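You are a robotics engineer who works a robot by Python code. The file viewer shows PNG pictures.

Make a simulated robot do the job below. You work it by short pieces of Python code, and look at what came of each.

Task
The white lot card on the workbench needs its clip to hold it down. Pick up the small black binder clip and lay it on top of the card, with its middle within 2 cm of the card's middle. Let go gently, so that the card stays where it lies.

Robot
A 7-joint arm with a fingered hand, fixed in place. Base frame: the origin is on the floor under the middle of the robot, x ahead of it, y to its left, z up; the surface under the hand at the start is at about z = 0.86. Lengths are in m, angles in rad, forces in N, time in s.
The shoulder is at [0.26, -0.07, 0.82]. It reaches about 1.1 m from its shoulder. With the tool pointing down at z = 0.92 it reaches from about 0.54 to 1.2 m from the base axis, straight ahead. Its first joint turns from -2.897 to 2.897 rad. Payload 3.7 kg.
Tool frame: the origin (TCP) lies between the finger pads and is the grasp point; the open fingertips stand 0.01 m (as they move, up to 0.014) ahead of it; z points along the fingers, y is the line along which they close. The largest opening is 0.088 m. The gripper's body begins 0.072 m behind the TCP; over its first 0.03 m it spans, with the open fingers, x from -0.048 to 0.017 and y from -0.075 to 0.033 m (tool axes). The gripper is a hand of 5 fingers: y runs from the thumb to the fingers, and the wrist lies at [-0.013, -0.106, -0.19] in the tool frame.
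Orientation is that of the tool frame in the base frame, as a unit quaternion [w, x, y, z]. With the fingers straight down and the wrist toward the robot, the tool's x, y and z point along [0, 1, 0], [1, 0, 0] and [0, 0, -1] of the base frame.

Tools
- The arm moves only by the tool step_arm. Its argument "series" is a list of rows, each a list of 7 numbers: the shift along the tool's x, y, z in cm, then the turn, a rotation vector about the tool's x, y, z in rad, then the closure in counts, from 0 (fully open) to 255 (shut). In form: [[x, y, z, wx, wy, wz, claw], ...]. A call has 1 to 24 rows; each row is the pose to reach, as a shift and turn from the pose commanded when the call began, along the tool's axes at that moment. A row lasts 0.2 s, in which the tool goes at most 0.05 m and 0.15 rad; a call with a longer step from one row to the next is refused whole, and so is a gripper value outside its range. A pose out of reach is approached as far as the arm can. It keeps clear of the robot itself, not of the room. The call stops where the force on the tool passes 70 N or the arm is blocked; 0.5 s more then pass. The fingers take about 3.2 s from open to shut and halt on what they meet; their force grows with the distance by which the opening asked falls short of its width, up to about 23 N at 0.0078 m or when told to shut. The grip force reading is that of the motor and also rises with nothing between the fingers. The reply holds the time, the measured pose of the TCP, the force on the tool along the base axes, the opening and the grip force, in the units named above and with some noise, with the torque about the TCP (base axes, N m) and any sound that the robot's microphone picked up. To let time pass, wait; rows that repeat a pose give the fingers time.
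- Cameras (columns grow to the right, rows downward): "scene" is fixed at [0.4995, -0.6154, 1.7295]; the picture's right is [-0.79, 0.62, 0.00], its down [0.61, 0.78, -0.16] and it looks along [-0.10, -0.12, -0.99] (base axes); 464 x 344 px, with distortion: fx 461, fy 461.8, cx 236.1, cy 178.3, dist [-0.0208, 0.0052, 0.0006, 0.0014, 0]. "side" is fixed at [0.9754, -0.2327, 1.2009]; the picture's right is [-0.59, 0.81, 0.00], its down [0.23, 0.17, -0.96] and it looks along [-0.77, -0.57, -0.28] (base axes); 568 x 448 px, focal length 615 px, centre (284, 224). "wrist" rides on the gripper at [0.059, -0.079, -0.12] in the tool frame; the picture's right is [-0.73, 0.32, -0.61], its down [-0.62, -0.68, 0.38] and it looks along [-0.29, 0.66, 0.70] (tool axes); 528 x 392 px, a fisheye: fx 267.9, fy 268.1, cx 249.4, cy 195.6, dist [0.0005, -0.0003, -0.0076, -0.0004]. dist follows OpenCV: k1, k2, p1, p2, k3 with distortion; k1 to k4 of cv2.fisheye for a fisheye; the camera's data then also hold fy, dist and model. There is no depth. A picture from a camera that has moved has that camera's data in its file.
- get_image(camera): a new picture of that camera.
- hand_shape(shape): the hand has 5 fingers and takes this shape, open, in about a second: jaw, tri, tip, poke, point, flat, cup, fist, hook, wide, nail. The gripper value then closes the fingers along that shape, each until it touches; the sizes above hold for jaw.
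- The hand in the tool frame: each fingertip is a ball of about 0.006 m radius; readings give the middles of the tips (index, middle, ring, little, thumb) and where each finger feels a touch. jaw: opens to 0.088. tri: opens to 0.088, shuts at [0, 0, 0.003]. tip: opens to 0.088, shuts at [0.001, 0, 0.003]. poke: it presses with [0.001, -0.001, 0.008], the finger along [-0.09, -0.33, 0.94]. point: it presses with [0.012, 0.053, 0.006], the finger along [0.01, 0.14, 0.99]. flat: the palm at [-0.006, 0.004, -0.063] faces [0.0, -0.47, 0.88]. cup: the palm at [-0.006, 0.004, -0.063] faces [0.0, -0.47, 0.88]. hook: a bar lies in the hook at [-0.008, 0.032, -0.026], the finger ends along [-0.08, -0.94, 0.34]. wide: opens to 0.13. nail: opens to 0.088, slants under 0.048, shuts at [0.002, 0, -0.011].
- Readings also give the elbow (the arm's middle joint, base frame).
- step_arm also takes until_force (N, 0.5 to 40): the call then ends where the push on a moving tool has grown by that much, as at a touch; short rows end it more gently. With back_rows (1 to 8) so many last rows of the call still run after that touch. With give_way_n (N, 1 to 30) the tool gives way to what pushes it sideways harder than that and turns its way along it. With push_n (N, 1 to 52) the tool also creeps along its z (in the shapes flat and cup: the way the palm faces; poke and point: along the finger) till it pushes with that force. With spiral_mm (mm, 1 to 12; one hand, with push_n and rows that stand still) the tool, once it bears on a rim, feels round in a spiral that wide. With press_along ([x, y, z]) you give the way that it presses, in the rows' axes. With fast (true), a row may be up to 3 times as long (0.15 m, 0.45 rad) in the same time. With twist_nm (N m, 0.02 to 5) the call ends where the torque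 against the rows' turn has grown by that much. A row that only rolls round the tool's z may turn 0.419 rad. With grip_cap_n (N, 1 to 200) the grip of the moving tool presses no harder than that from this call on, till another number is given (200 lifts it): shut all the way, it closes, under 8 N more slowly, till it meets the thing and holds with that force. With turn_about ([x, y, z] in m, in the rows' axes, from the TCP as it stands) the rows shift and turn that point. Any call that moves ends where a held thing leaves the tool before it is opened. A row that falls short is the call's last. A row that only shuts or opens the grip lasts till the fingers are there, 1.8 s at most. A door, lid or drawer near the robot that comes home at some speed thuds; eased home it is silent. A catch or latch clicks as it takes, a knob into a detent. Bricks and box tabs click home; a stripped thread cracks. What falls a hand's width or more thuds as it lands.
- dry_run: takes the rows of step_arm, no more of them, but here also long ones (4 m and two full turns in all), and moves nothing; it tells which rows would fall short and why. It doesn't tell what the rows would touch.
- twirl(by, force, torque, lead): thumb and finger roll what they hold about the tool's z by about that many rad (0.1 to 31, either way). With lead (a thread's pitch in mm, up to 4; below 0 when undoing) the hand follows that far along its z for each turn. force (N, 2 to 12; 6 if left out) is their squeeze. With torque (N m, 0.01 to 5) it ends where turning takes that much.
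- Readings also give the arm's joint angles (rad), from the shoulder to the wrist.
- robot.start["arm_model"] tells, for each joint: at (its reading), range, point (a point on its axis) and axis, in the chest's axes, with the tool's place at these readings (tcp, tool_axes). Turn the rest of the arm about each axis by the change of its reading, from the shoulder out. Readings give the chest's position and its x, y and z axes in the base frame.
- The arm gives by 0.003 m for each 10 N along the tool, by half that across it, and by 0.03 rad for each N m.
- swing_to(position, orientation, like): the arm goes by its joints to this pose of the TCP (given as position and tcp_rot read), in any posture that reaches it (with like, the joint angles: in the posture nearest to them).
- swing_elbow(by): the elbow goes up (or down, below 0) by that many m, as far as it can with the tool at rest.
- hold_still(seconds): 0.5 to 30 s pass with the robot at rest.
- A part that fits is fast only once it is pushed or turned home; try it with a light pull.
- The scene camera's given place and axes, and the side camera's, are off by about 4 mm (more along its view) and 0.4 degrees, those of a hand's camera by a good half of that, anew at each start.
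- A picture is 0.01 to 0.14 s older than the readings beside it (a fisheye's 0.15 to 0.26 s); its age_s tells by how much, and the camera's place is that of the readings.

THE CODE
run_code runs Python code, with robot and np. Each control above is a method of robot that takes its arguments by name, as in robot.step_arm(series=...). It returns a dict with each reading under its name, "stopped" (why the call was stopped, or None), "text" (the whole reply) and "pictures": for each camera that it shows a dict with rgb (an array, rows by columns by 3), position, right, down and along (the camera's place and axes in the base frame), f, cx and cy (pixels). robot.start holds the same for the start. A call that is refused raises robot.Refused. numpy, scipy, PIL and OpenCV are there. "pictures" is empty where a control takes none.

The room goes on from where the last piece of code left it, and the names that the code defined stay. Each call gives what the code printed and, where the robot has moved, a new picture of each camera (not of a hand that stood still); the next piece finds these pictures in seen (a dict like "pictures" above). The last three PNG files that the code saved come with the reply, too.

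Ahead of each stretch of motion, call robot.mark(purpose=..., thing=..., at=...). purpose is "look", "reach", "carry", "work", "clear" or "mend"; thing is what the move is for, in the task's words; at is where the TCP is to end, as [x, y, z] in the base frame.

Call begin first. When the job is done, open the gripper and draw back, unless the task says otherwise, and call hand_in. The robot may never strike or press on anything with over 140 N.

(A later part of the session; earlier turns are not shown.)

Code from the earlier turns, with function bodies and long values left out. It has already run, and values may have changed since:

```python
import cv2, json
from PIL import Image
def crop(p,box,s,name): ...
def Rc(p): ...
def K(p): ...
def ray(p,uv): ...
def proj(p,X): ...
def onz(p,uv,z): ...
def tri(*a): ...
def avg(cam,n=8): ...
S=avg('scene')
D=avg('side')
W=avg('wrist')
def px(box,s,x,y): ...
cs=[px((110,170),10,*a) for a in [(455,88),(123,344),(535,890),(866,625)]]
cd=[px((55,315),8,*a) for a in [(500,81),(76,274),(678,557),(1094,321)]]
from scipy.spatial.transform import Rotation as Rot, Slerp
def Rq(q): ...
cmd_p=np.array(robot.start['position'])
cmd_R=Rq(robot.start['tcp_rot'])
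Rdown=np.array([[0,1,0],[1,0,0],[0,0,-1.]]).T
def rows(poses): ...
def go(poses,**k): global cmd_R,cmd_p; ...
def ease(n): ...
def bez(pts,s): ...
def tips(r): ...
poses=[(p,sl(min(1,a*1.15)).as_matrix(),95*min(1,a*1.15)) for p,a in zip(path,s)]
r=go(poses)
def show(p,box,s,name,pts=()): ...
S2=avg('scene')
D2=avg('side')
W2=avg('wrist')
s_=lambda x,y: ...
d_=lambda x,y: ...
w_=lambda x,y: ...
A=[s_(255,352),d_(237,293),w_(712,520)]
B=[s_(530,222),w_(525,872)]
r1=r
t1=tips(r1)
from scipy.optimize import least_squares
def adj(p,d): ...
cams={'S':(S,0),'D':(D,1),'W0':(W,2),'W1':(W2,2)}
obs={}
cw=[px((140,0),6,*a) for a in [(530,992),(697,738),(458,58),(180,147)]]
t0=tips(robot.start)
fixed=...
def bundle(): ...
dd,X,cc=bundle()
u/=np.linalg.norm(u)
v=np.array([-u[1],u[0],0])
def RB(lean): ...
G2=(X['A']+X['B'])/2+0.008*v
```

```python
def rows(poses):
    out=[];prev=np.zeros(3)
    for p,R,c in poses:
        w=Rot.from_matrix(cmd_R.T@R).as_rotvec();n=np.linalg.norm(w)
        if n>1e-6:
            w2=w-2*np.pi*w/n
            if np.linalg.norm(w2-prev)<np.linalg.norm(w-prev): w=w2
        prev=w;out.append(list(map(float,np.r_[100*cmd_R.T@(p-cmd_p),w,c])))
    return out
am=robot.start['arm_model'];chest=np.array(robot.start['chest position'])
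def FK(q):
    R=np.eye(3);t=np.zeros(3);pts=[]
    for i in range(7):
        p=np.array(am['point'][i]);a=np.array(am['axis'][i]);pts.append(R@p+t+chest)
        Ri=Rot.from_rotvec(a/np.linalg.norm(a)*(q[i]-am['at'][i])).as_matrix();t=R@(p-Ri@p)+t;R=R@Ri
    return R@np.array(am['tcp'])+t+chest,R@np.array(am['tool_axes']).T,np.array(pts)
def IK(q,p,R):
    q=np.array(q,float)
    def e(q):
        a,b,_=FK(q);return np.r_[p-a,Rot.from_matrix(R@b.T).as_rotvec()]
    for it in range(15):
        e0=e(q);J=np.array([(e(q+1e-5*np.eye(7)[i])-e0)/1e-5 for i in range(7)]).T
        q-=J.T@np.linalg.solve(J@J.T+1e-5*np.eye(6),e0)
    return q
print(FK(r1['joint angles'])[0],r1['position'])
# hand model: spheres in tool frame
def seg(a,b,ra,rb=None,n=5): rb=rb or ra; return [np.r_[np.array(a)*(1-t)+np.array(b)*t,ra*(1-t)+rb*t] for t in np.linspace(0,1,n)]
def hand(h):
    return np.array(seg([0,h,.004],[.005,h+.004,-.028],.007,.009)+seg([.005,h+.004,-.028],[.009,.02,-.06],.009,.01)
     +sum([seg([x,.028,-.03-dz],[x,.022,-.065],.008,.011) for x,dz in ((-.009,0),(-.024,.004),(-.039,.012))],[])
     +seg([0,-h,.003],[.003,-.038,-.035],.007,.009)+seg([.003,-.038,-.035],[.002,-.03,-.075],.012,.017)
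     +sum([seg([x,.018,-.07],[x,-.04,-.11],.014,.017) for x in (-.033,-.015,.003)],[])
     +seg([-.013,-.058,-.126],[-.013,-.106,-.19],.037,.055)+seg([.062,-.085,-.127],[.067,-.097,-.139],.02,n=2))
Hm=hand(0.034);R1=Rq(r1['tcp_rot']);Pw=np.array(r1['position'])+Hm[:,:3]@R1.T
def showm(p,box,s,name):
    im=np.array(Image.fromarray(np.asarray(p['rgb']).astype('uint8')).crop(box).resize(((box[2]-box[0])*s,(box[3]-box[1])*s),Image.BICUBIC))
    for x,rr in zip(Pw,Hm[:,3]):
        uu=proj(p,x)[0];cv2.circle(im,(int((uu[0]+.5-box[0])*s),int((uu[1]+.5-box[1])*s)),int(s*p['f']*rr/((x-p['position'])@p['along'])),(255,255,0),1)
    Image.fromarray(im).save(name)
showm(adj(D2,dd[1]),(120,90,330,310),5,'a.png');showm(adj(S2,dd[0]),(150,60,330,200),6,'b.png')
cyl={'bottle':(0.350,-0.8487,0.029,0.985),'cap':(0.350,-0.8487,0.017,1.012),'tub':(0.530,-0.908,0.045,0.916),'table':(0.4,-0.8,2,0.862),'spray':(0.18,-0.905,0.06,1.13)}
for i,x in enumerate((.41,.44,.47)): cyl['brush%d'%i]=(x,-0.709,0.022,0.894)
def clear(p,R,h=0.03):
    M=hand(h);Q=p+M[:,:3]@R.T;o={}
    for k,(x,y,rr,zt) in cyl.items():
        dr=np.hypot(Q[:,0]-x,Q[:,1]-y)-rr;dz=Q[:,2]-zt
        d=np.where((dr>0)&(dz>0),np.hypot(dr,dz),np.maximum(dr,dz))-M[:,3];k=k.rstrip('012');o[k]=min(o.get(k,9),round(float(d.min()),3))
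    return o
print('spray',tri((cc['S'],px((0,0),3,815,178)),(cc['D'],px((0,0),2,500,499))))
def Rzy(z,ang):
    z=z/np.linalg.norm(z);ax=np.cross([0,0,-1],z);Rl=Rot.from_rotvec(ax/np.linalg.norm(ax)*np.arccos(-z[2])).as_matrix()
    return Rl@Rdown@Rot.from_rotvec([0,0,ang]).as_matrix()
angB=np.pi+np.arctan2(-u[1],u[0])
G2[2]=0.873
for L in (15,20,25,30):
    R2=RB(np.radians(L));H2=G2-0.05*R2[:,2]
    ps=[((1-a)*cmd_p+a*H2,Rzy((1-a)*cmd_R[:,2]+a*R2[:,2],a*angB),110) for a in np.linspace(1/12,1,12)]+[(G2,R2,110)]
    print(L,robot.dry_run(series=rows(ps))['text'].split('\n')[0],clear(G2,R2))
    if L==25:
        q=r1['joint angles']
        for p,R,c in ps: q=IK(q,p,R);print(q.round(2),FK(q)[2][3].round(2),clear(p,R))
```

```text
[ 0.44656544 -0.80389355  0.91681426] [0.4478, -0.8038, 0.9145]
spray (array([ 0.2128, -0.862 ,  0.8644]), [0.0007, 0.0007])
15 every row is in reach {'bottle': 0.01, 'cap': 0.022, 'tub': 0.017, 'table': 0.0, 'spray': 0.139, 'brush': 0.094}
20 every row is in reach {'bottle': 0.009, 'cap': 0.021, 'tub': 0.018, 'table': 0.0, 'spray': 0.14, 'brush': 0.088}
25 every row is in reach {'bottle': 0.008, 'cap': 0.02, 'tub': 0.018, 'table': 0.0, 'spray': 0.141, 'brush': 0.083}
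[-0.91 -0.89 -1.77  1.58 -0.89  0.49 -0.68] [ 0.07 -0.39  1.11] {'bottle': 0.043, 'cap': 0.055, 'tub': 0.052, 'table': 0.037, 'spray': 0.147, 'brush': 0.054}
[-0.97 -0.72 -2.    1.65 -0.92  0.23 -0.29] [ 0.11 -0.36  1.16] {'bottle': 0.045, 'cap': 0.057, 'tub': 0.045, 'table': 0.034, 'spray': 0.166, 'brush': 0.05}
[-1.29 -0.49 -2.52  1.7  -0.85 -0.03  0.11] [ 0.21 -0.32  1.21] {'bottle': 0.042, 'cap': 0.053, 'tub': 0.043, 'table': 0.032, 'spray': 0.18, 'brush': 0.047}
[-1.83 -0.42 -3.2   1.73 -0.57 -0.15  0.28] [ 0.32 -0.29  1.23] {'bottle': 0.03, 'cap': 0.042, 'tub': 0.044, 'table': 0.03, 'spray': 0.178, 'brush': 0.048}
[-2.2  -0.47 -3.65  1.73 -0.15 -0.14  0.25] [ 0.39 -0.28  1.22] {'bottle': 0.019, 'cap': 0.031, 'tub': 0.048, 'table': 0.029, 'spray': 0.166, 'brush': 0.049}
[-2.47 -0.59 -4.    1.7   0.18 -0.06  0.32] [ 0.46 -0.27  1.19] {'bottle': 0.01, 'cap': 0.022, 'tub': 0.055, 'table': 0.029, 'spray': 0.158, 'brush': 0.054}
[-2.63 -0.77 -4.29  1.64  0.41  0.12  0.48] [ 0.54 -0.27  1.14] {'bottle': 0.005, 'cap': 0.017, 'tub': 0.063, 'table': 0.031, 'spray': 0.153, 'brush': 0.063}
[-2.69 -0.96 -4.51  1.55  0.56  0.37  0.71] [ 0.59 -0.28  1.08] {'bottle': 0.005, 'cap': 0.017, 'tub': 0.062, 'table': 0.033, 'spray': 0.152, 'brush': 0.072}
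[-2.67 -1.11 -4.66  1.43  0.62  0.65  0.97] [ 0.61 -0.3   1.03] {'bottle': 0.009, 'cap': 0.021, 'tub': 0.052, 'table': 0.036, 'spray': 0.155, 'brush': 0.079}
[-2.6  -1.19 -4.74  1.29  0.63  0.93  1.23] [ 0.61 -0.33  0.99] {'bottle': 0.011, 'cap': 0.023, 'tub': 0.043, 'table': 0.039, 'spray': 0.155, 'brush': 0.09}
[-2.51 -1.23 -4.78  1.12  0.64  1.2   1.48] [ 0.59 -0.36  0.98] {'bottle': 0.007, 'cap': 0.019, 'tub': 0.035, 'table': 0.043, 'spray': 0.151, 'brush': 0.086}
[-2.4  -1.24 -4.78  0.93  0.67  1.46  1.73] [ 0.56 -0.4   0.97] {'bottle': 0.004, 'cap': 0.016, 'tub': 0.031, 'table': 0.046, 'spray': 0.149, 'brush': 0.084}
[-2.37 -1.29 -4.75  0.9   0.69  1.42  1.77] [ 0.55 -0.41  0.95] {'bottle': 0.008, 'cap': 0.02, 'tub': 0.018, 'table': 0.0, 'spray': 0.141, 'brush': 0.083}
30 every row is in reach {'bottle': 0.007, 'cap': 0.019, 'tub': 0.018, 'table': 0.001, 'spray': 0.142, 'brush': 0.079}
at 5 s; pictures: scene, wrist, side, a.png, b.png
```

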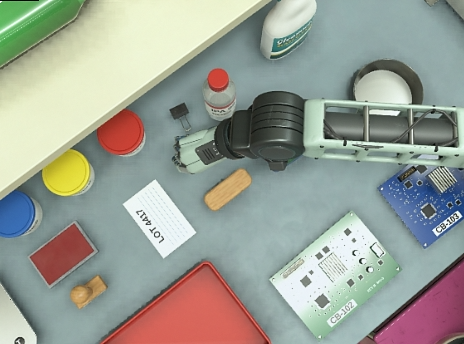

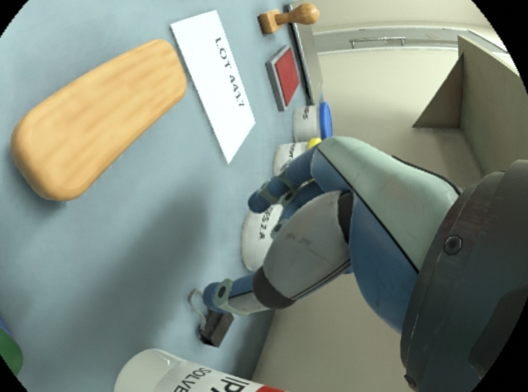

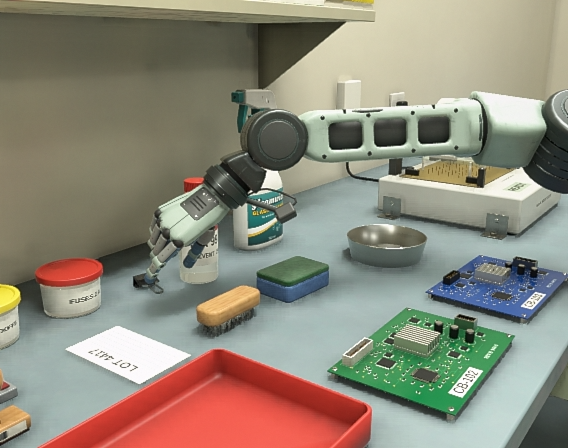

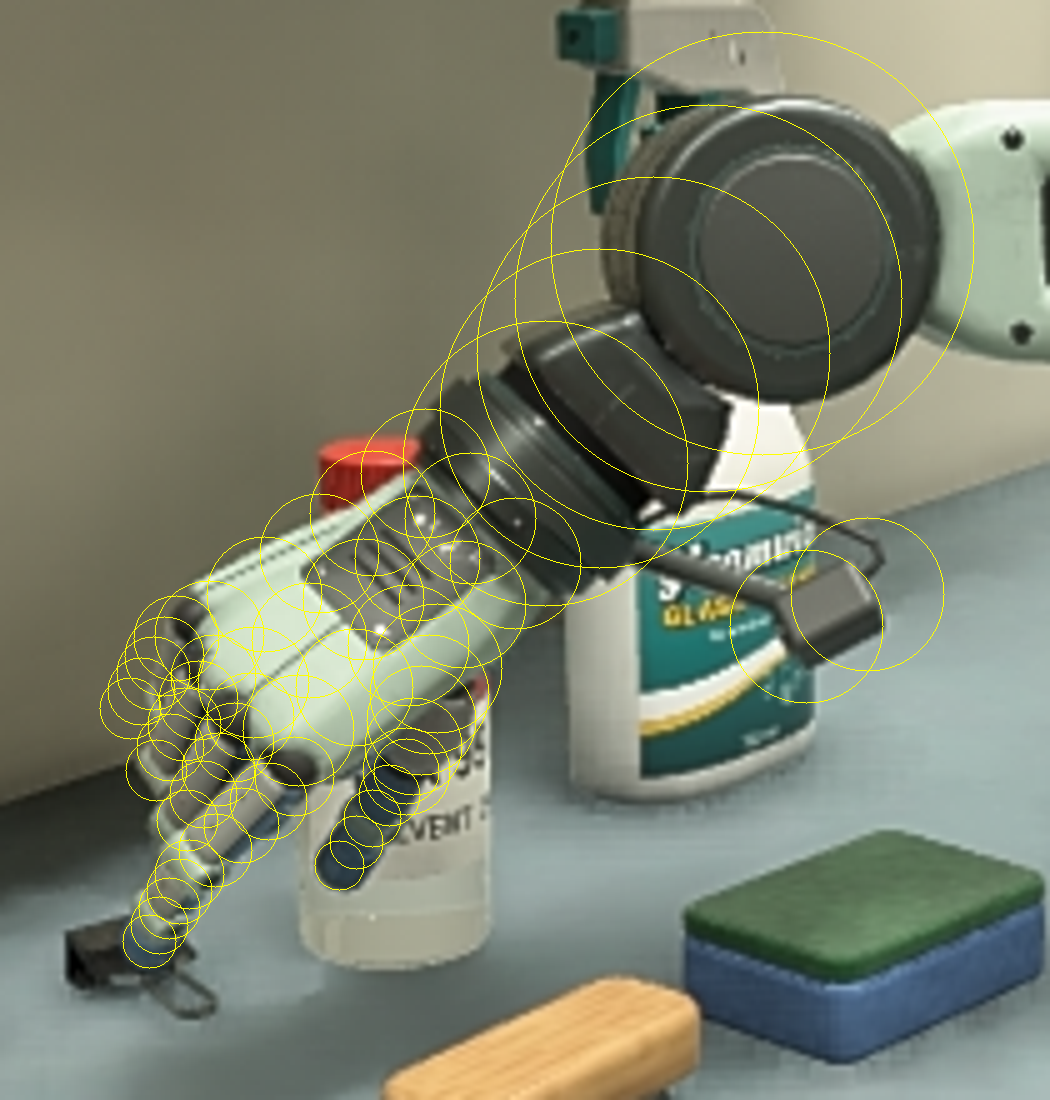

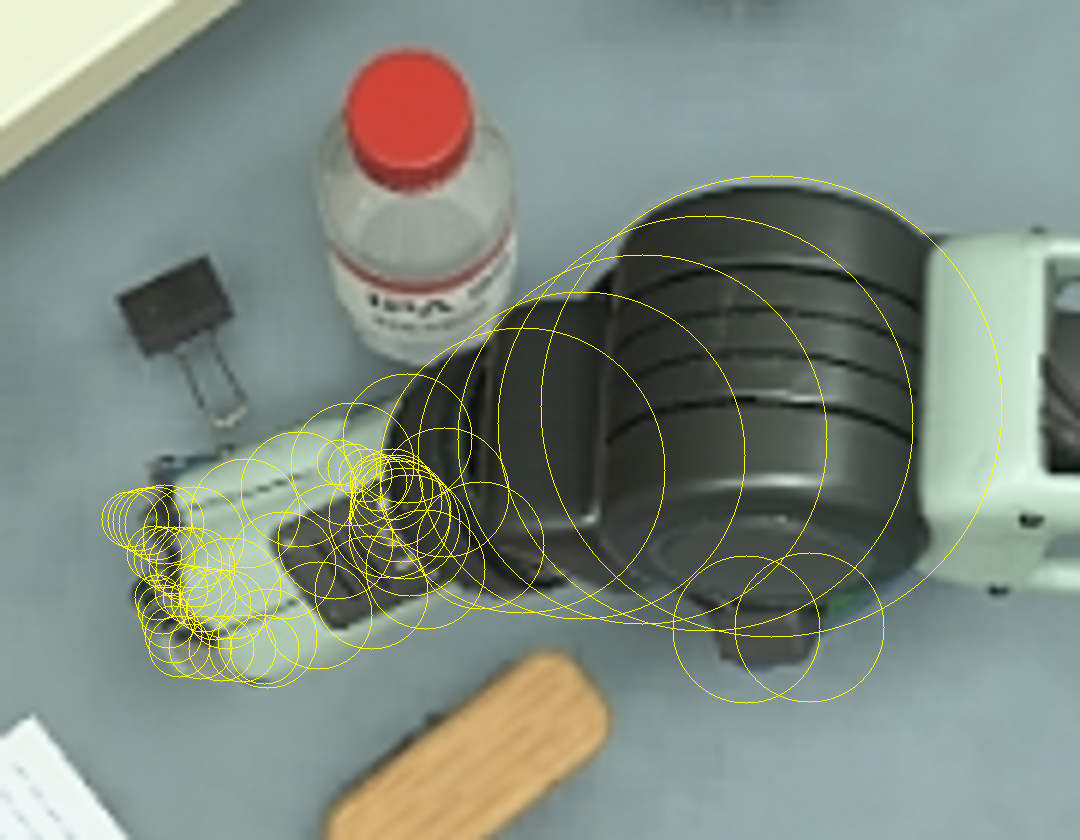

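```python
q=robot.start['joint angles']
for p,R,c in poses: q=IK(q,p,R)
print('min-norm',q.round(3),FK(q)[2][3].round(3),'actual',r1['joint angles'],r1['elbow'])
from scipy.interpolate import PchipInterpolator as PC
R2=RB(np.radians(20))
H2=G2+np.array([0,0,0.04])+0.008*u+0.008*v
def turnpath(n,mid):
    t=np.arange(1,n+1)/n;vel=np.minimum(1,np.minimum((np.arange(n)+.7)/2.5,(n-np.arange(n)-.3)/2.5));s=np.cumsum(vel)/vel.sum()
    lean=PC([0,.42,.62,1],np.radians([32,mid,mid+2,20]))
    pos=PC([0,.35,.7,1],np.array([cmd_p,[0.462,-0.808,0.922],[0.455,-0.845,0.922],H2]))
    out=[]
    for a in s:
        d=(1-a)*np.array([0,1,0])+a*v;d/=np.linalg.norm(d);l=float(lean(a))
        out.append((pos(a),Rzy(-np.sin(l)*d-np.cos(l)*np.array([0,0,1.]),a*angB),95+a*(130-95)))
    return out
for mid in (2,):
    ps=turnpath(24,mid);q=r1['joint angles'];Rp=cmd_R
    for p,R,c in ps:
        q=IK(q,p,R);print(q.round(2),FK(q)[2][3].round(2),round(Rot.from_matrix(Rp.T@R).magnitude(),3),clear(p,R));Rp=R
    print(robot.dry_run(series=rows(ps))['text'])
```

```text
min-norm [-0.932 -1.004 -1.646  1.503 -0.862  0.727 -0.992] [ 0.058 -0.412  1.068] actual [-0.925, -0.99, -1.648, 1.511, -0.853, 0.717, -0.991] [0.0562, -0.4058, 1.073]
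[-0.94 -0.99 -1.66  1.5  -0.84  0.72 -0.95] [ 0.06 -0.41  1.07] 0.051 {'bottle': 0.044, 'cap': 0.052, 'tub': 0.059, 'table': 0.041, 'spray': 0.133, 'brush': 0.059}
[-0.95 -0.97 -1.69  1.49 -0.82  0.7  -0.84] [ 0.07 -0.41  1.08] 0.122 {'bottle': 0.047, 'cap': 0.051, 'tub': 0.056, 'table': 0.041, 'spray': 0.133, 'brush': 0.059}
[-0.96 -0.92 -1.75  1.48 -0.78  0.67 -0.67] [ 0.08 -0.4   1.1 ] 0.176 {'bottle': 0.05, 'cap': 0.051, 'tub': 0.052, 'table': 0.041, 'spray': 0.136, 'brush': 0.059}
[-0.99 -0.87 -1.81  1.47 -0.76  0.65 -0.5 ] [ 0.09 -0.4   1.11] 0.172 {'bottle': 0.051, 'cap': 0.051, 'tub': 0.048, 'table': 0.042, 'spray': 0.141, 'brush': 0.059}
[-1.02 -0.82 -1.89  1.47 -0.73  0.63 -0.33] [ 0.11 -0.39  1.13] 0.168 {'bottle': 0.051, 'cap': 0.052, 'tub': 0.044, 'table': 0.044, 'spray': 0.149, 'brush': 0.055}
[-1.06 -0.76 -1.97  1.47 -0.72  0.62 -0.15] [ 0.13 -0.38  1.15] 0.164 {'bottle': 0.05, 'cap': 0.053, 'tub': 0.042, 'table': 0.045, 'spray': 0.158, 'brush': 0.053}
[-1.12 -0.71 -2.07  1.46 -0.71  0.62  0.03] [ 0.15 -0.37  1.16] 0.16 {'bottle': 0.05, 'cap': 0.054, 'tub': 0.04, 'table': 0.047, 'spray': 0.168, 'brush': 0.051}
[-1.19 -0.65 -2.17  1.46 -0.72  0.62  0.21] [ 0.18 -0.36  1.18] 0.157 {'bottle': 0.048, 'cap': 0.056, 'tub': 0.039, 'table': 0.048, 'spray': 0.18, 'brush': 0.049}
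[-1.26 -0.61 -2.28  1.46 -0.74  0.63  0.39] [ 0.2  -0.36  1.19] 0.154 {'bottle': 0.044, 'cap': 0.056, 'tub': 0.04, 'table': 0.049, 'spray': 0.191, 'brush': 0.049}
[-1.35 -0.58 -2.39  1.45 -0.78  0.66  0.58] [ 0.23 -0.35  1.19] 0.153 {'bottle': 0.039, 'cap': 0.051, 'tub': 0.04, 'table': 0.049, 'spray': 0.186, 'brush': 0.05}
[-1.43 -0.56 -2.5   1.44 -0.82  0.69  0.77] [ 0.25 -0.35  1.2 ] 0.152 {'bottle': 0.035, 'cap': 0.047, 'tub': 0.04, 'table': 0.049, 'spray': 0.182, 'brush': 0.052}
[-1.51 -0.56 -2.59  1.42 -0.87  0.75  0.94] [ 0.27 -0.35  1.2 ] 0.152 {'bottle': 0.031, 'cap': 0.043, 'tub': 0.041, 'table': 0.049, 'spray': 0.179, 'brush': 0.056}
[-1.59 -0.56 -2.66  1.38 -0.91  0.82  1.11] [ 0.28 -0.35  1.19] 0.152 {'bottle': 0.028, 'cap': 0.04, 'tub': 0.042, 'table': 0.048, 'spray': 0.176, 'brush': 0.062}
[-1.65 -0.58 -2.72  1.34 -0.93  0.91  1.25] [ 0.3  -0.36  1.19] 0.153 {'bottle': 0.026, 'cap': 0.038, 'tub': 0.045, 'table': 0.048, 'spray': 0.173, 'brush': 0.069}
[-1.7  -0.61 -2.77  1.29 -0.94  1.    1.38] [ 0.31 -0.36  1.18] 0.153 {'bottle': 0.024, 'cap': 0.036, 'tub': 0.048, 'table': 0.048, 'spray': 0.171, 'brush': 0.077}
[-1.75 -0.64 -2.81  1.23 -0.95  1.09  1.5 ] [ 0.33 -0.37  1.17] 0.153 {'bottle': 0.023, 'cap': 0.035, 'tub': 0.051, 'table': 0.048, 'spray': 0.171, 'brush': 0.085}
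[-1.79 -0.67 -2.85  1.17 -0.94  1.18  1.62] [ 0.34 -0.38  1.16] 0.154 {'bottle': 0.023, 'cap': 0.035, 'tub': 0.043, 'table': 0.047, 'spray': 0.171, 'brush': 0.094}
[-1.82 -0.71 -2.89  1.1  -0.94  1.27  1.73] [ 0.35 -0.39  1.15] 0.155 {'bottle': 0.024, 'cap': 0.036, 'tub': 0.036, 'table': 0.046, 'spray': 0.172, 'brush': 0.103}
[-1.85 -0.75 -2.92  1.03 -0.92  1.36  1.85] [ 0.36 -0.4   1.13] 0.156 {'bottle': 0.025, 'cap': 0.037, 'tub': 0.029, 'table': 0.045, 'spray': 0.173, 'brush': 0.108}
[-1.87 -0.79 -2.95  0.96 -0.9   1.43  1.96] [ 0.37 -0.41  1.12] 0.157 {'bottle': 0.025, 'cap': 0.037, 'tub': 0.024, 'table': 0.044, 'spray': 0.166, 'brush': 0.105}
[-1.88 -0.83 -2.98  0.89 -0.87  1.51  2.07] [ 0.38 -0.42  1.11] 0.158 {'bottle': 0.023, 'cap': 0.035, 'tub': 0.02, 'table': 0.043, 'spray': 0.161, 'brush': 0.101}
[-1.89 -0.87 -3.    0.81 -0.84  1.57  2.18] [ 0.39 -0.43  1.09] 0.159 {'bottle': 0.018, 'cap': 0.03, 'tub': 0.019, 'table': 0.042, 'spray': 0.155, 'brush': 0.099}
[-1.89 -0.9  -3.01  0.75 -0.82  1.62  2.25] [ 0.39 -0.44  1.08] 0.108 {'bottle': 0.015, 'cap': 0.027, 'tub': 0.02, 'table': 0.041, 'spray': 0.151, 'brush': 0.098}
[-1.89 -0.91 -3.01  0.73 -0.81  1.63  2.29] [ 0.39 -0.44  1.07] 0.045 {'bottle': 0.013, 'cap': 0.025, 'tub': 0.02, 'table': 0.04, 'spray': 0.15, 'brush': 0.098}
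every row is in reach
fingertips at the last pose, as now bent (base frame): [[0.394, -0.875, 0.911], [0.435, -0.86, 0.949], [0.441, -0.847, 0.951], [0.444, -0.837, 0.953], [0.461, -0.888, 0.912]]
at 5 s; pictures: scene, wrist, side
```

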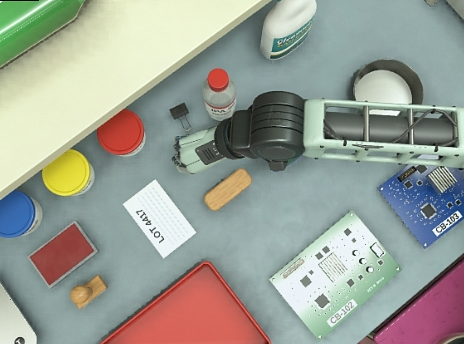

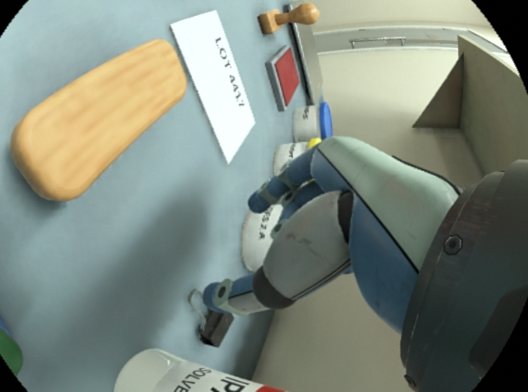

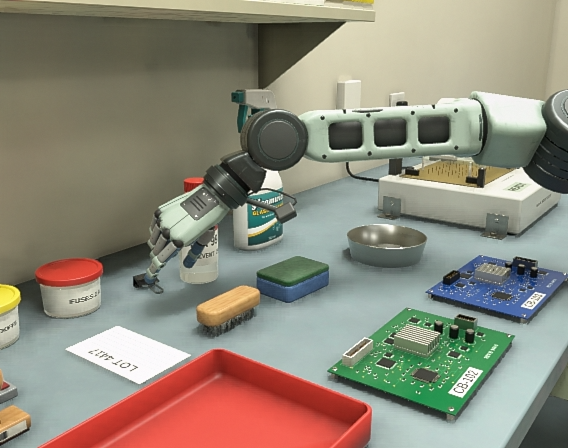

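```python
def fine(a):
    lean=PC([0,.42,.62,1],np.radians([32,4,6,20]))
    pos=PC([0,.35,.7,1],np.array([cmd_p,[0.462,-0.808,0.922],[0.455,-0.845,0.922],H2]))
    d=(1-a)*np.array([0,1,0])+a*v;d/=np.linalg.norm(d);l=float(lean(a))
    return (pos(a),Rzy(-np.sin(l)*d-np.cos(l)*np.array([0,0,1.]),a*angB),95+a*(128-95))
aa=np.linspace(0,1,300);rw=np.array(rows([fine(a) for a in aa]));Ls=np.r_[0,np.cumsum(np.linalg.norm(np.diff(rw[:,3:6],axis=0),axis=1))]
vel=np.ones(24);vel[0]=0.8;vel[-1]=0.75
ps=[fine(a) for a in np.interp(np.cumsum(vel)/vel.sum()*Ls[-1],Ls,aa)]
rw=np.array(rows(ps));mx=np.linalg.norm(np.diff(rw[:,3:6],axis=0),axis=1).max();print(Ls[-1],mx)
dr=robot.dry_run(series=rows(ps))['text'];print(dr)
assert dr.startswith('every row') and min(min(clear(p,R).values()) for p,R,c in ps)>0.012
robot.mark(purpose='reach',thing='small black binder clip',at=G2.tolist())
r=go(ps);r2=r;print(tips(r).round(4),H2,G2)
def look():
    global S3,D3,W3,S3r,D3r,W3r
    S3r,D3r,W3r=avg('scene',6),avg('side',6),avg('wrist',6)
    S3,D3,W3=adj(S3r,dd[0]),adj(D3r,dd[1]),adj(W3r,dd[2])
look()
pts=[(tips(r)[[0,4]],(255,255,0)),([X['A'],X['B']],(255,0,0))]
show(S3,(130,60,250,170),8,'a.png',pts);show(D3,(90,190,240,320),7,'b.png',pts);show(W3,(100,100,380,380),4,'c.png',pts)
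```

```text
3.5423526581827605 0.15041430675805256
every row is in reach
fingertips at the last pose, as now bent (base frame): [[0.394, -0.875, 0.911], [0.435, -0.86, 0.949], [0.441, -0.847, 0.951], [0.444, -0.837, 0.953], [0.461, -0.888, 0.912]]
clock: 10.4
position: [0.4279, -0.8812, 0.9146]
tcp_rot: [-0.134, -0.624, 0.762, -0.108]
wrist_force: [-0.6, -0.7, 0.7]
wrist_torque: [-0.01, 0.03, -0.02]
gripper_width: 0.0442
finger_force: 0.0
shape: tip
fingertips: [[-0.0005, 0.0278, 0.0034], [-0.0088, -0.0026, -0.0402], [-0.0211, -0.0059, -0.0453], [-0.0295, -0.0071, -0.0524], [-0.0005, -0.029, 0.0019]]
joint angles: [-1.656, -1.011, -2.26, 0.733, -1.4, 1.861, 2.398]
elbow: [0.3281, -0.4744, 1.0426]
joints allow a turn about the tool's z of: [0.349, -4.014]
chest position: [0.2606, -0.0009, 0.8186]
chest axes: [[1.0, 0.0, -0.0009], [0.0, 1.0, 0.0019], [0.0009, -0.0019, 1.0]]
[[ 0.4005 -0.8764  0.9113]
 [ 0.4349 -0.8603  0.9494]
 [ 0.4407 -0.8479  0.95  ]
 [ 0.444  -0.838   0.9539]
 [ 0.4563 -0.8871  0.9126]] [ 0.42884988 -0.88207338  0.913     ] [ 0.41945801 -0.88838154  0.873     ]
at 10 s; pictures: scene, wrist, side, a.png, b.png, c.png
```

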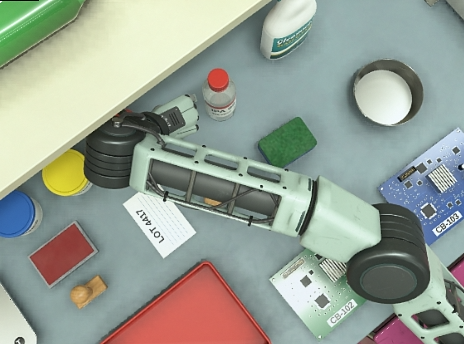

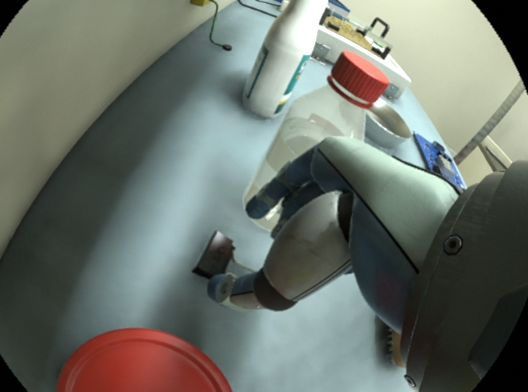

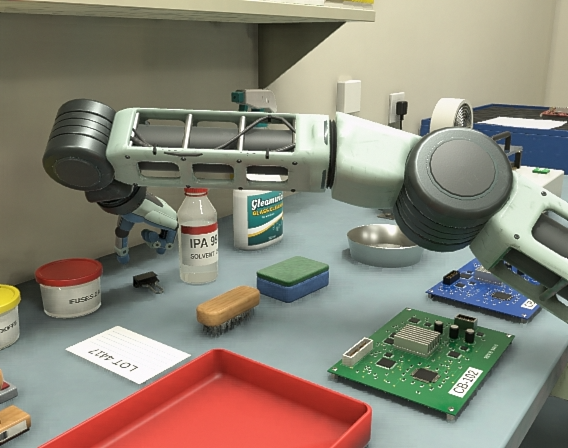

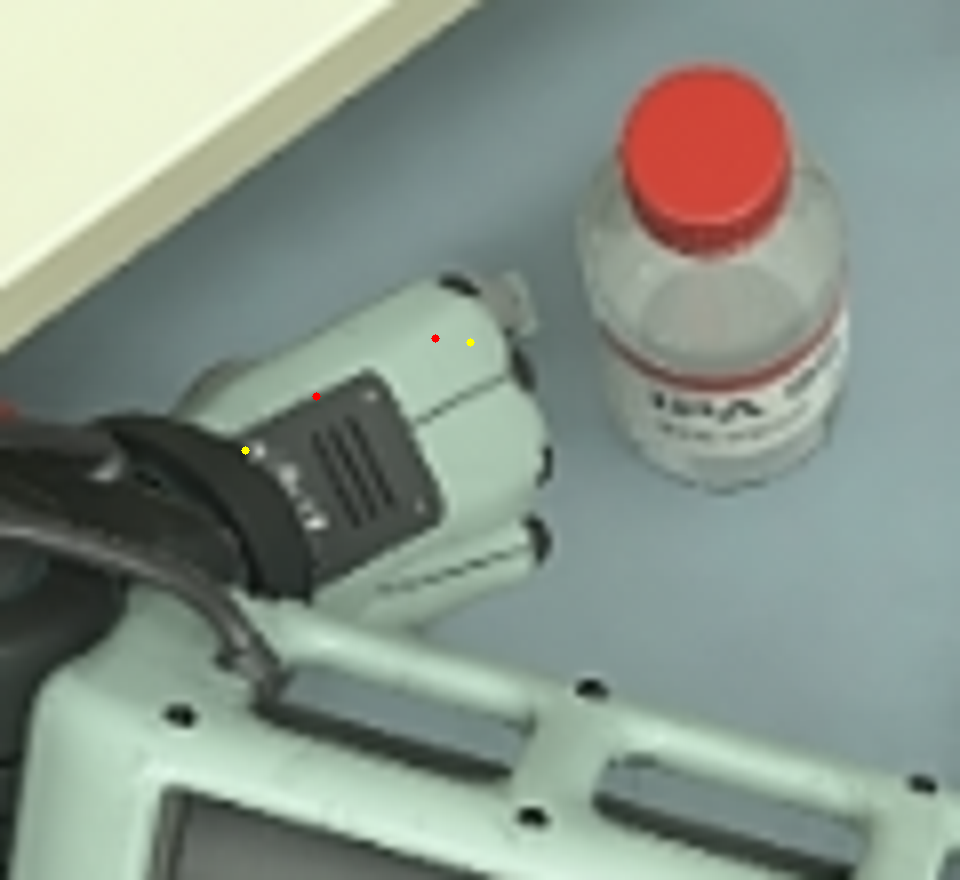

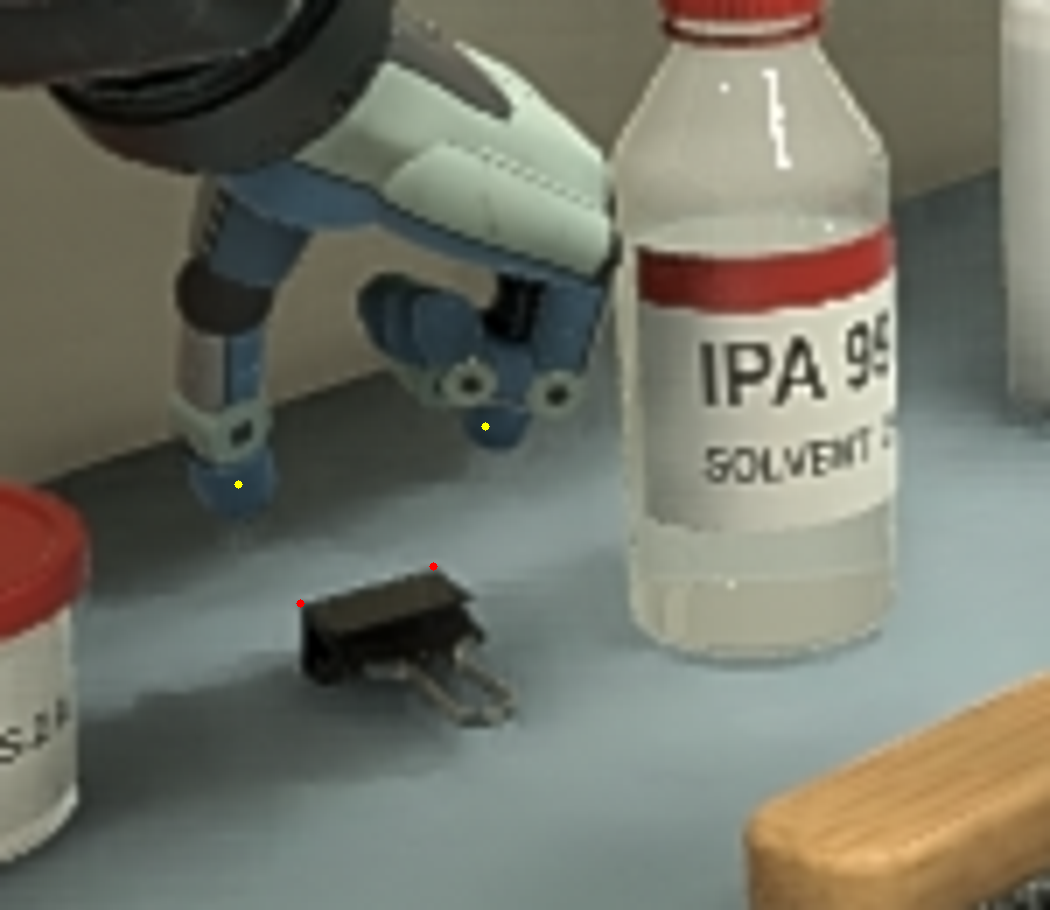

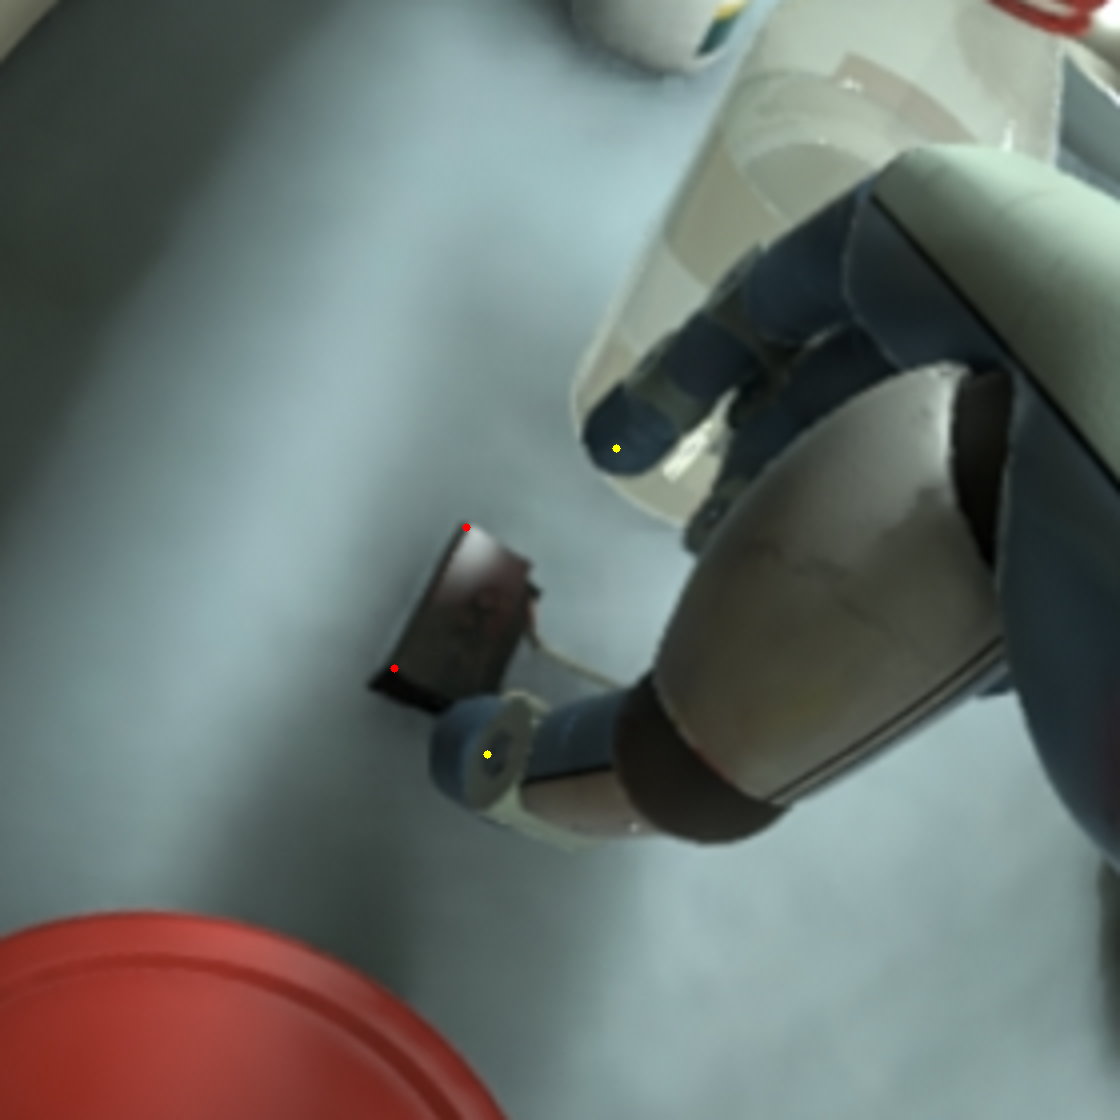

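```python
G3=np.array([0.4197,-0.8891,0.8722])
path=bez([cmd_p,G3+[0,0,0.03],G3+[0,0,0.025],G3],ease(8))
robot.mark(purpose='reach',thing='small black binder clip',at=G3.tolist())
r=go([(p,R2,128) for p in path],until_force=4);print(tips(r).round(4))
look()
pts=[(tips(r)[[0,4]],(255,255,0)),([X['A'],X['B']],(255,0,0))]
show(D3,(105,235,195,305),11,'b.png',pts);show(W3,(170,170,320,330),6,'c.png',pts)
```

```text
clock: 12.8
position: [0.4201, -0.8874, 0.8745]
tcp_rot: [-0.134, -0.625, 0.762, -0.107]
wrist_force: [-0.5, 0.6, 0.3]
wrist_torque: [-0.01, 0.0, 0.04]
gripper_width: 0.0442
finger_force: 0.1
shape: tip
fingertips: [[-0.0005, 0.0278, 0.0034], [-0.0088, -0.0026, -0.0402], [-0.0211, -0.0059, -0.0453], [-0.0295, -0.0071, -0.0524], [-0.0005, -0.029, 0.0019]]
joint angles: [-1.62, -1.035, -2.258, 0.805, -1.403, 1.812, 2.454]
elbow: [0.3145, -0.4849, 1.035]
joints allow a turn about the tool's z of: [0.349, -4.189]
chest position: [0.2606, -0.001, 0.8186]
chest axes: [[1.0, 0.0, -0.0009], [0.0, 1.0, 0.0019], [0.0009, -0.0019, 1.0]]
[[ 0.3927 -0.8826  0.8713]
 [ 0.4271 -0.8665  0.9094]
 [ 0.4329 -0.8541  0.91  ]
 [ 0.4362 -0.8442  0.9138]
 [ 0.4485 -0.8933  0.8724]]
at 13 s; pictures: scene, wrist, side, b.png, c.png
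```

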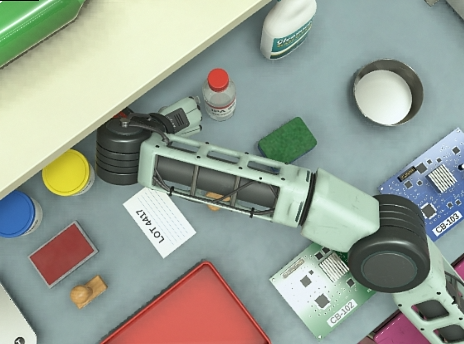

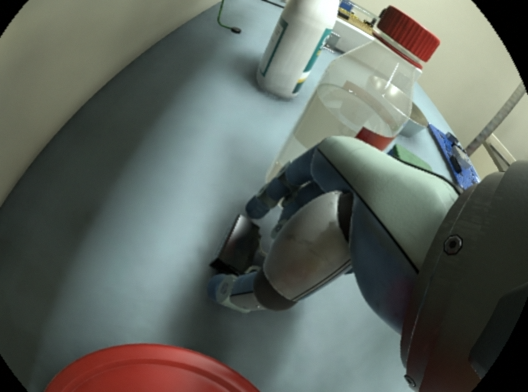

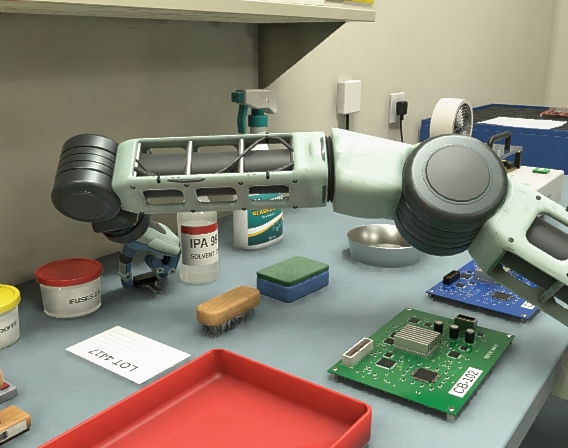

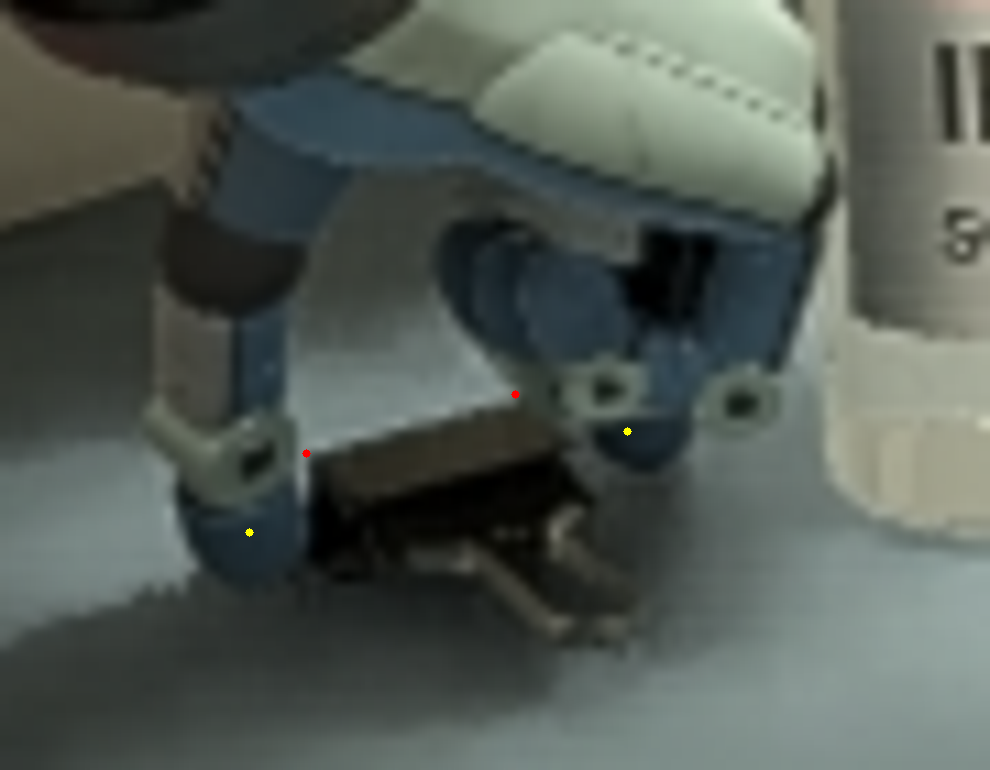

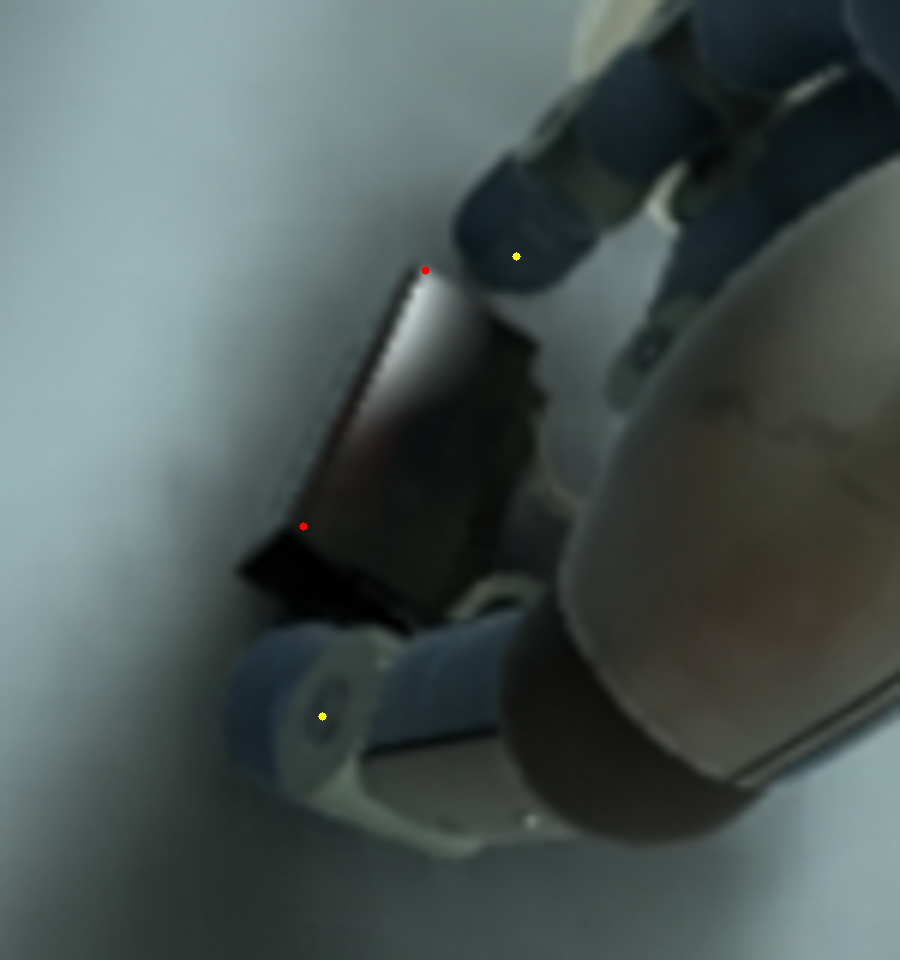

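```python
G4=G3+[-0.001,-0.001,-0.002]
robot.mark(purpose='reach',thing='small black binder clip',at=G4.tolist())
r=go([(G4,R2,140),(G4,R2,255)],grip_cap_n=7);rg=r;print(tips(r).round(4))
look()
pts=[(tips(r)[[0,4]],(255,255,0)),([X['A'],X['B']],(255,0,0))]
show(D3,(105,235,195,305),11,'b.png',pts);show(W3,(170,170,320,330),6,'c.png',pts)
```

```text
clock: 14.3
position: [0.4172, -0.8878, 0.8721]
tcp_rot: [-0.134, -0.625, 0.762, -0.107]
wrist_force: [0.2, 0.3, 0.5]
wrist_torque: [0.01, 0.0, 0.0]
gripper_width: 0.0295
finger_force: 6.1
shape: tip
fingertips: [[-0.0006, 0.0187, 0.0035], [-0.0071, -0.0027, -0.0437], [-0.0212, -0.0063, -0.0495], [-0.0301, -0.0072, -0.0555], [0.0, -0.0209, 0.0021]]
touch: [[0.0004, 0.0146, 0.0032], -, -, -, [0.0007, -0.0166, 0.0014]]
joint angles: [-1.618, -1.037, -2.258, 0.806, -1.403, 1.808, 2.454]
elbow: [0.3113, -0.4829, 1.0321]
joints allow a turn about the tool's z of: [0.349, -4.189]
chest position: [0.2606, -0.001, 0.8186]
chest axes: [[1.0, 0.0, -0.0009], [0.0, 1.0, 0.0019], [0.0009, -0.0019, 1.0]]
[[ 0.3987 -0.8847  0.8687]
 [ 0.4242 -0.8673  0.9108]
 [ 0.4308 -0.8531  0.9115]
 [ 0.4337 -0.8431  0.9141]
 [ 0.4375 -0.8926  0.87  ]]
at 14 s; pictures: scene, wrist, side, b.png, c.png
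```

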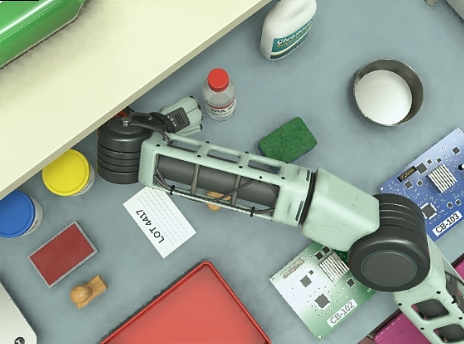

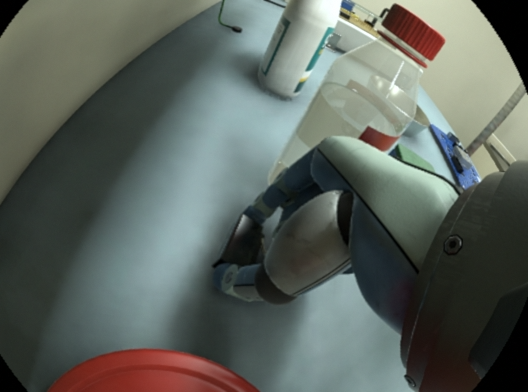

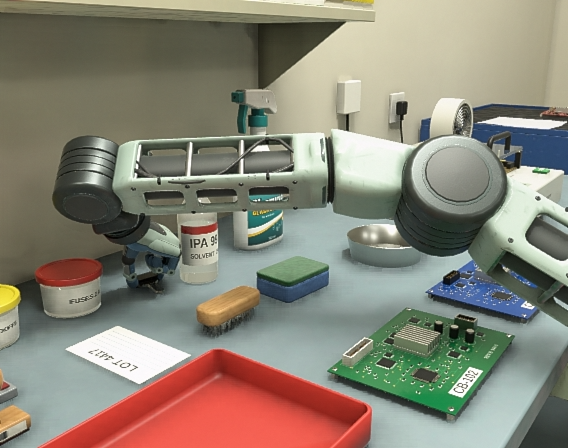

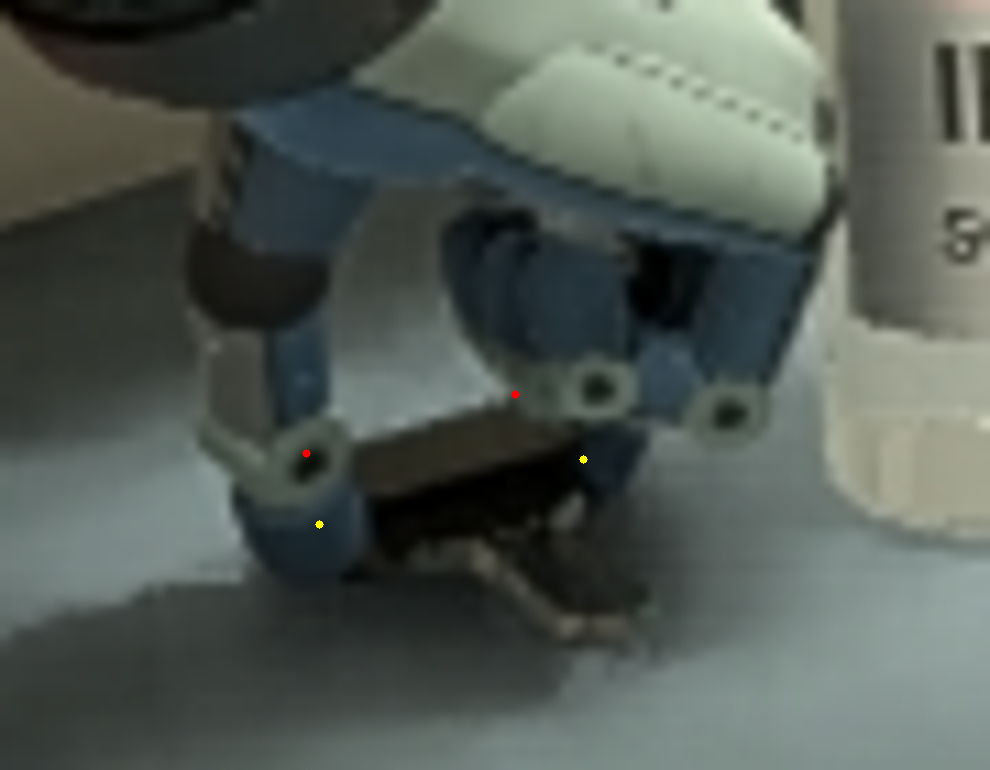

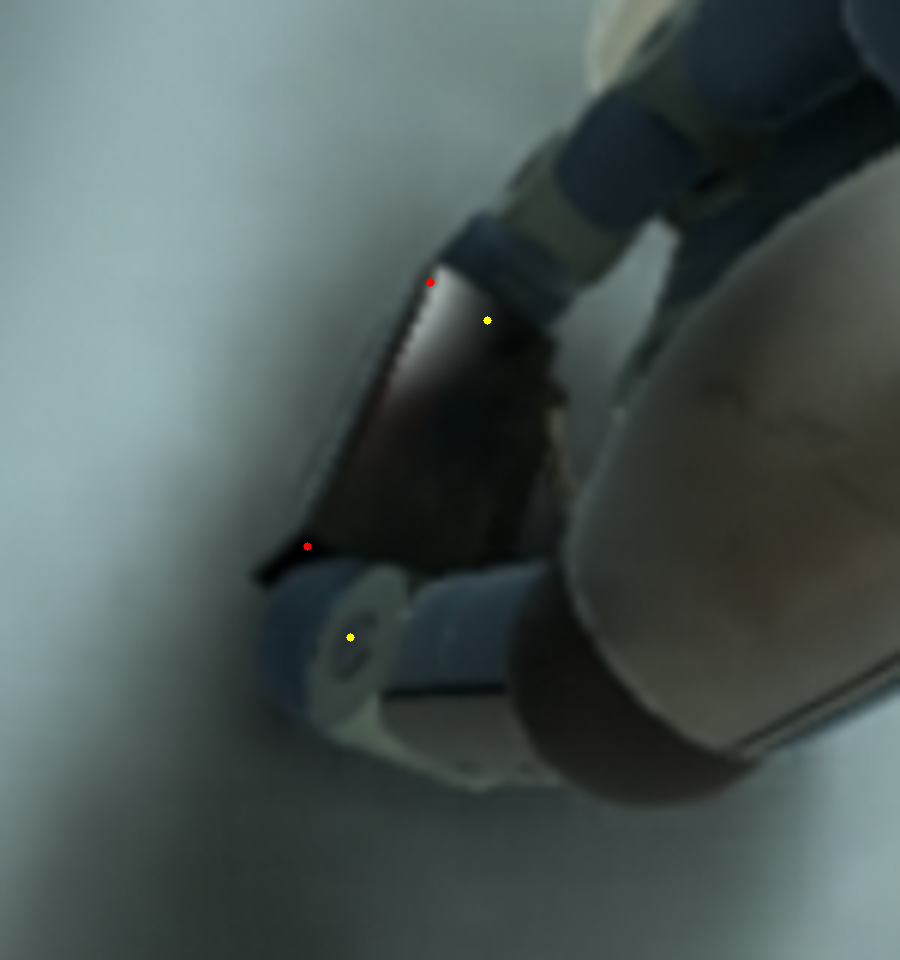

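```python
Cc=np.array([X['c%d'%i] for i in range(4)]);cm=Cc.mean(0)
Pl=cm-0.0105*v;Pl[2]=G4[2]+0.0012
Hp=Pl+[0,0,0.018]
path=bez([cmd_p,cmd_p+[0.004,0.002,0.07],Hp+[-0.07,-0.03,0.05],Hp+[0,0,0.04],Hp],ease(15))
ps=[(p,R2,255) for p in path]
cl=[clear(p,R2,0.021) for p in path];print({k:min(c[k] for c in cl) for k in cl[0]},cm,Pl)
dr=robot.dry_run(series=rows(ps+[(Pl,R2,255)]))['text'];print(dr);assert dr.startswith('every row')
assert min(c['tub'] for c in cl)>0.012
robot.mark(purpose='carry',thing='small black binder clip',at=Pl.tolist())
r=go(ps);print(tips(r).round(4))
Wg=W3
look()
pts=[(tips(r)[[0,4]],(255,255,0)),(np.r_[Cc,[cm]],(255,0,0))]
show(D3,(50,280,210,395),7,'b.png',pts);show(W3,(170,170,320,330),6,'c.png',pts)
```

```text
{'bottle': 0.011, 'cap': 0.023, 'tub': 0.017, 'table': 0.0, 'spray': 0.148, 'brush': 0.053} [ 0.57217107 -0.74731714  0.86360733] [ 0.57014738 -0.75762027  0.8714    ]
every row is in reach
fingertips at the last pose, as now bent (base frame): [[0.55, -0.753, 0.87], [0.576, -0.735, 0.912], [0.582, -0.721, 0.913], [0.585, -0.711, 0.914], [0.59, -0.761, 0.871]]
clock: 18.2
position: [0.5687, -0.7559, 0.8922]
tcp_rot: [-0.133, -0.625, 0.761, -0.11]
wrist_force: [-0.9, 0.0, -0.1]
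wrist_torque: [0.04, -0.02, -0.02]
gripper_width: 0.0287
finger_force: 7.0
shape: tip
fingertips: [[-0.0006, 0.0187, 0.0035], [-0.0071, -0.0019, -0.0489], [-0.0205, -0.0043, -0.0552], [-0.032, -0.0042, -0.0589], [0.0, -0.0209, 0.0021]]
touch: [[0.0001, 0.0153, 0.0032], -, -, -, [-0.0002, -0.0176, 0.0023]]
joint angles: [-1.735, -0.927, -2.168, 1.072, -1.272, 1.948, 2.791]
elbow: [0.3574, -0.4452, 1.0778]
joints allow a turn about the tool's z of: [0.349, -5.585]
chest position: [0.2607, -0.0008, 0.8186]
chest axes: [[1.0, 0.0, -0.001], [0.0, 1.0, 0.0017], [0.001, -0.0017, 1.0]]
[[ 0.5502 -0.7529  0.8887]
 [ 0.575  -0.7334  0.9358]
 [ 0.5803 -0.7194  0.9371]
 [ 0.5825 -0.7075  0.9367]
 [ 0.5891 -0.7607  0.8902]]
at 18 s; pictures: scene, wrist, side, b.png, c.png
```

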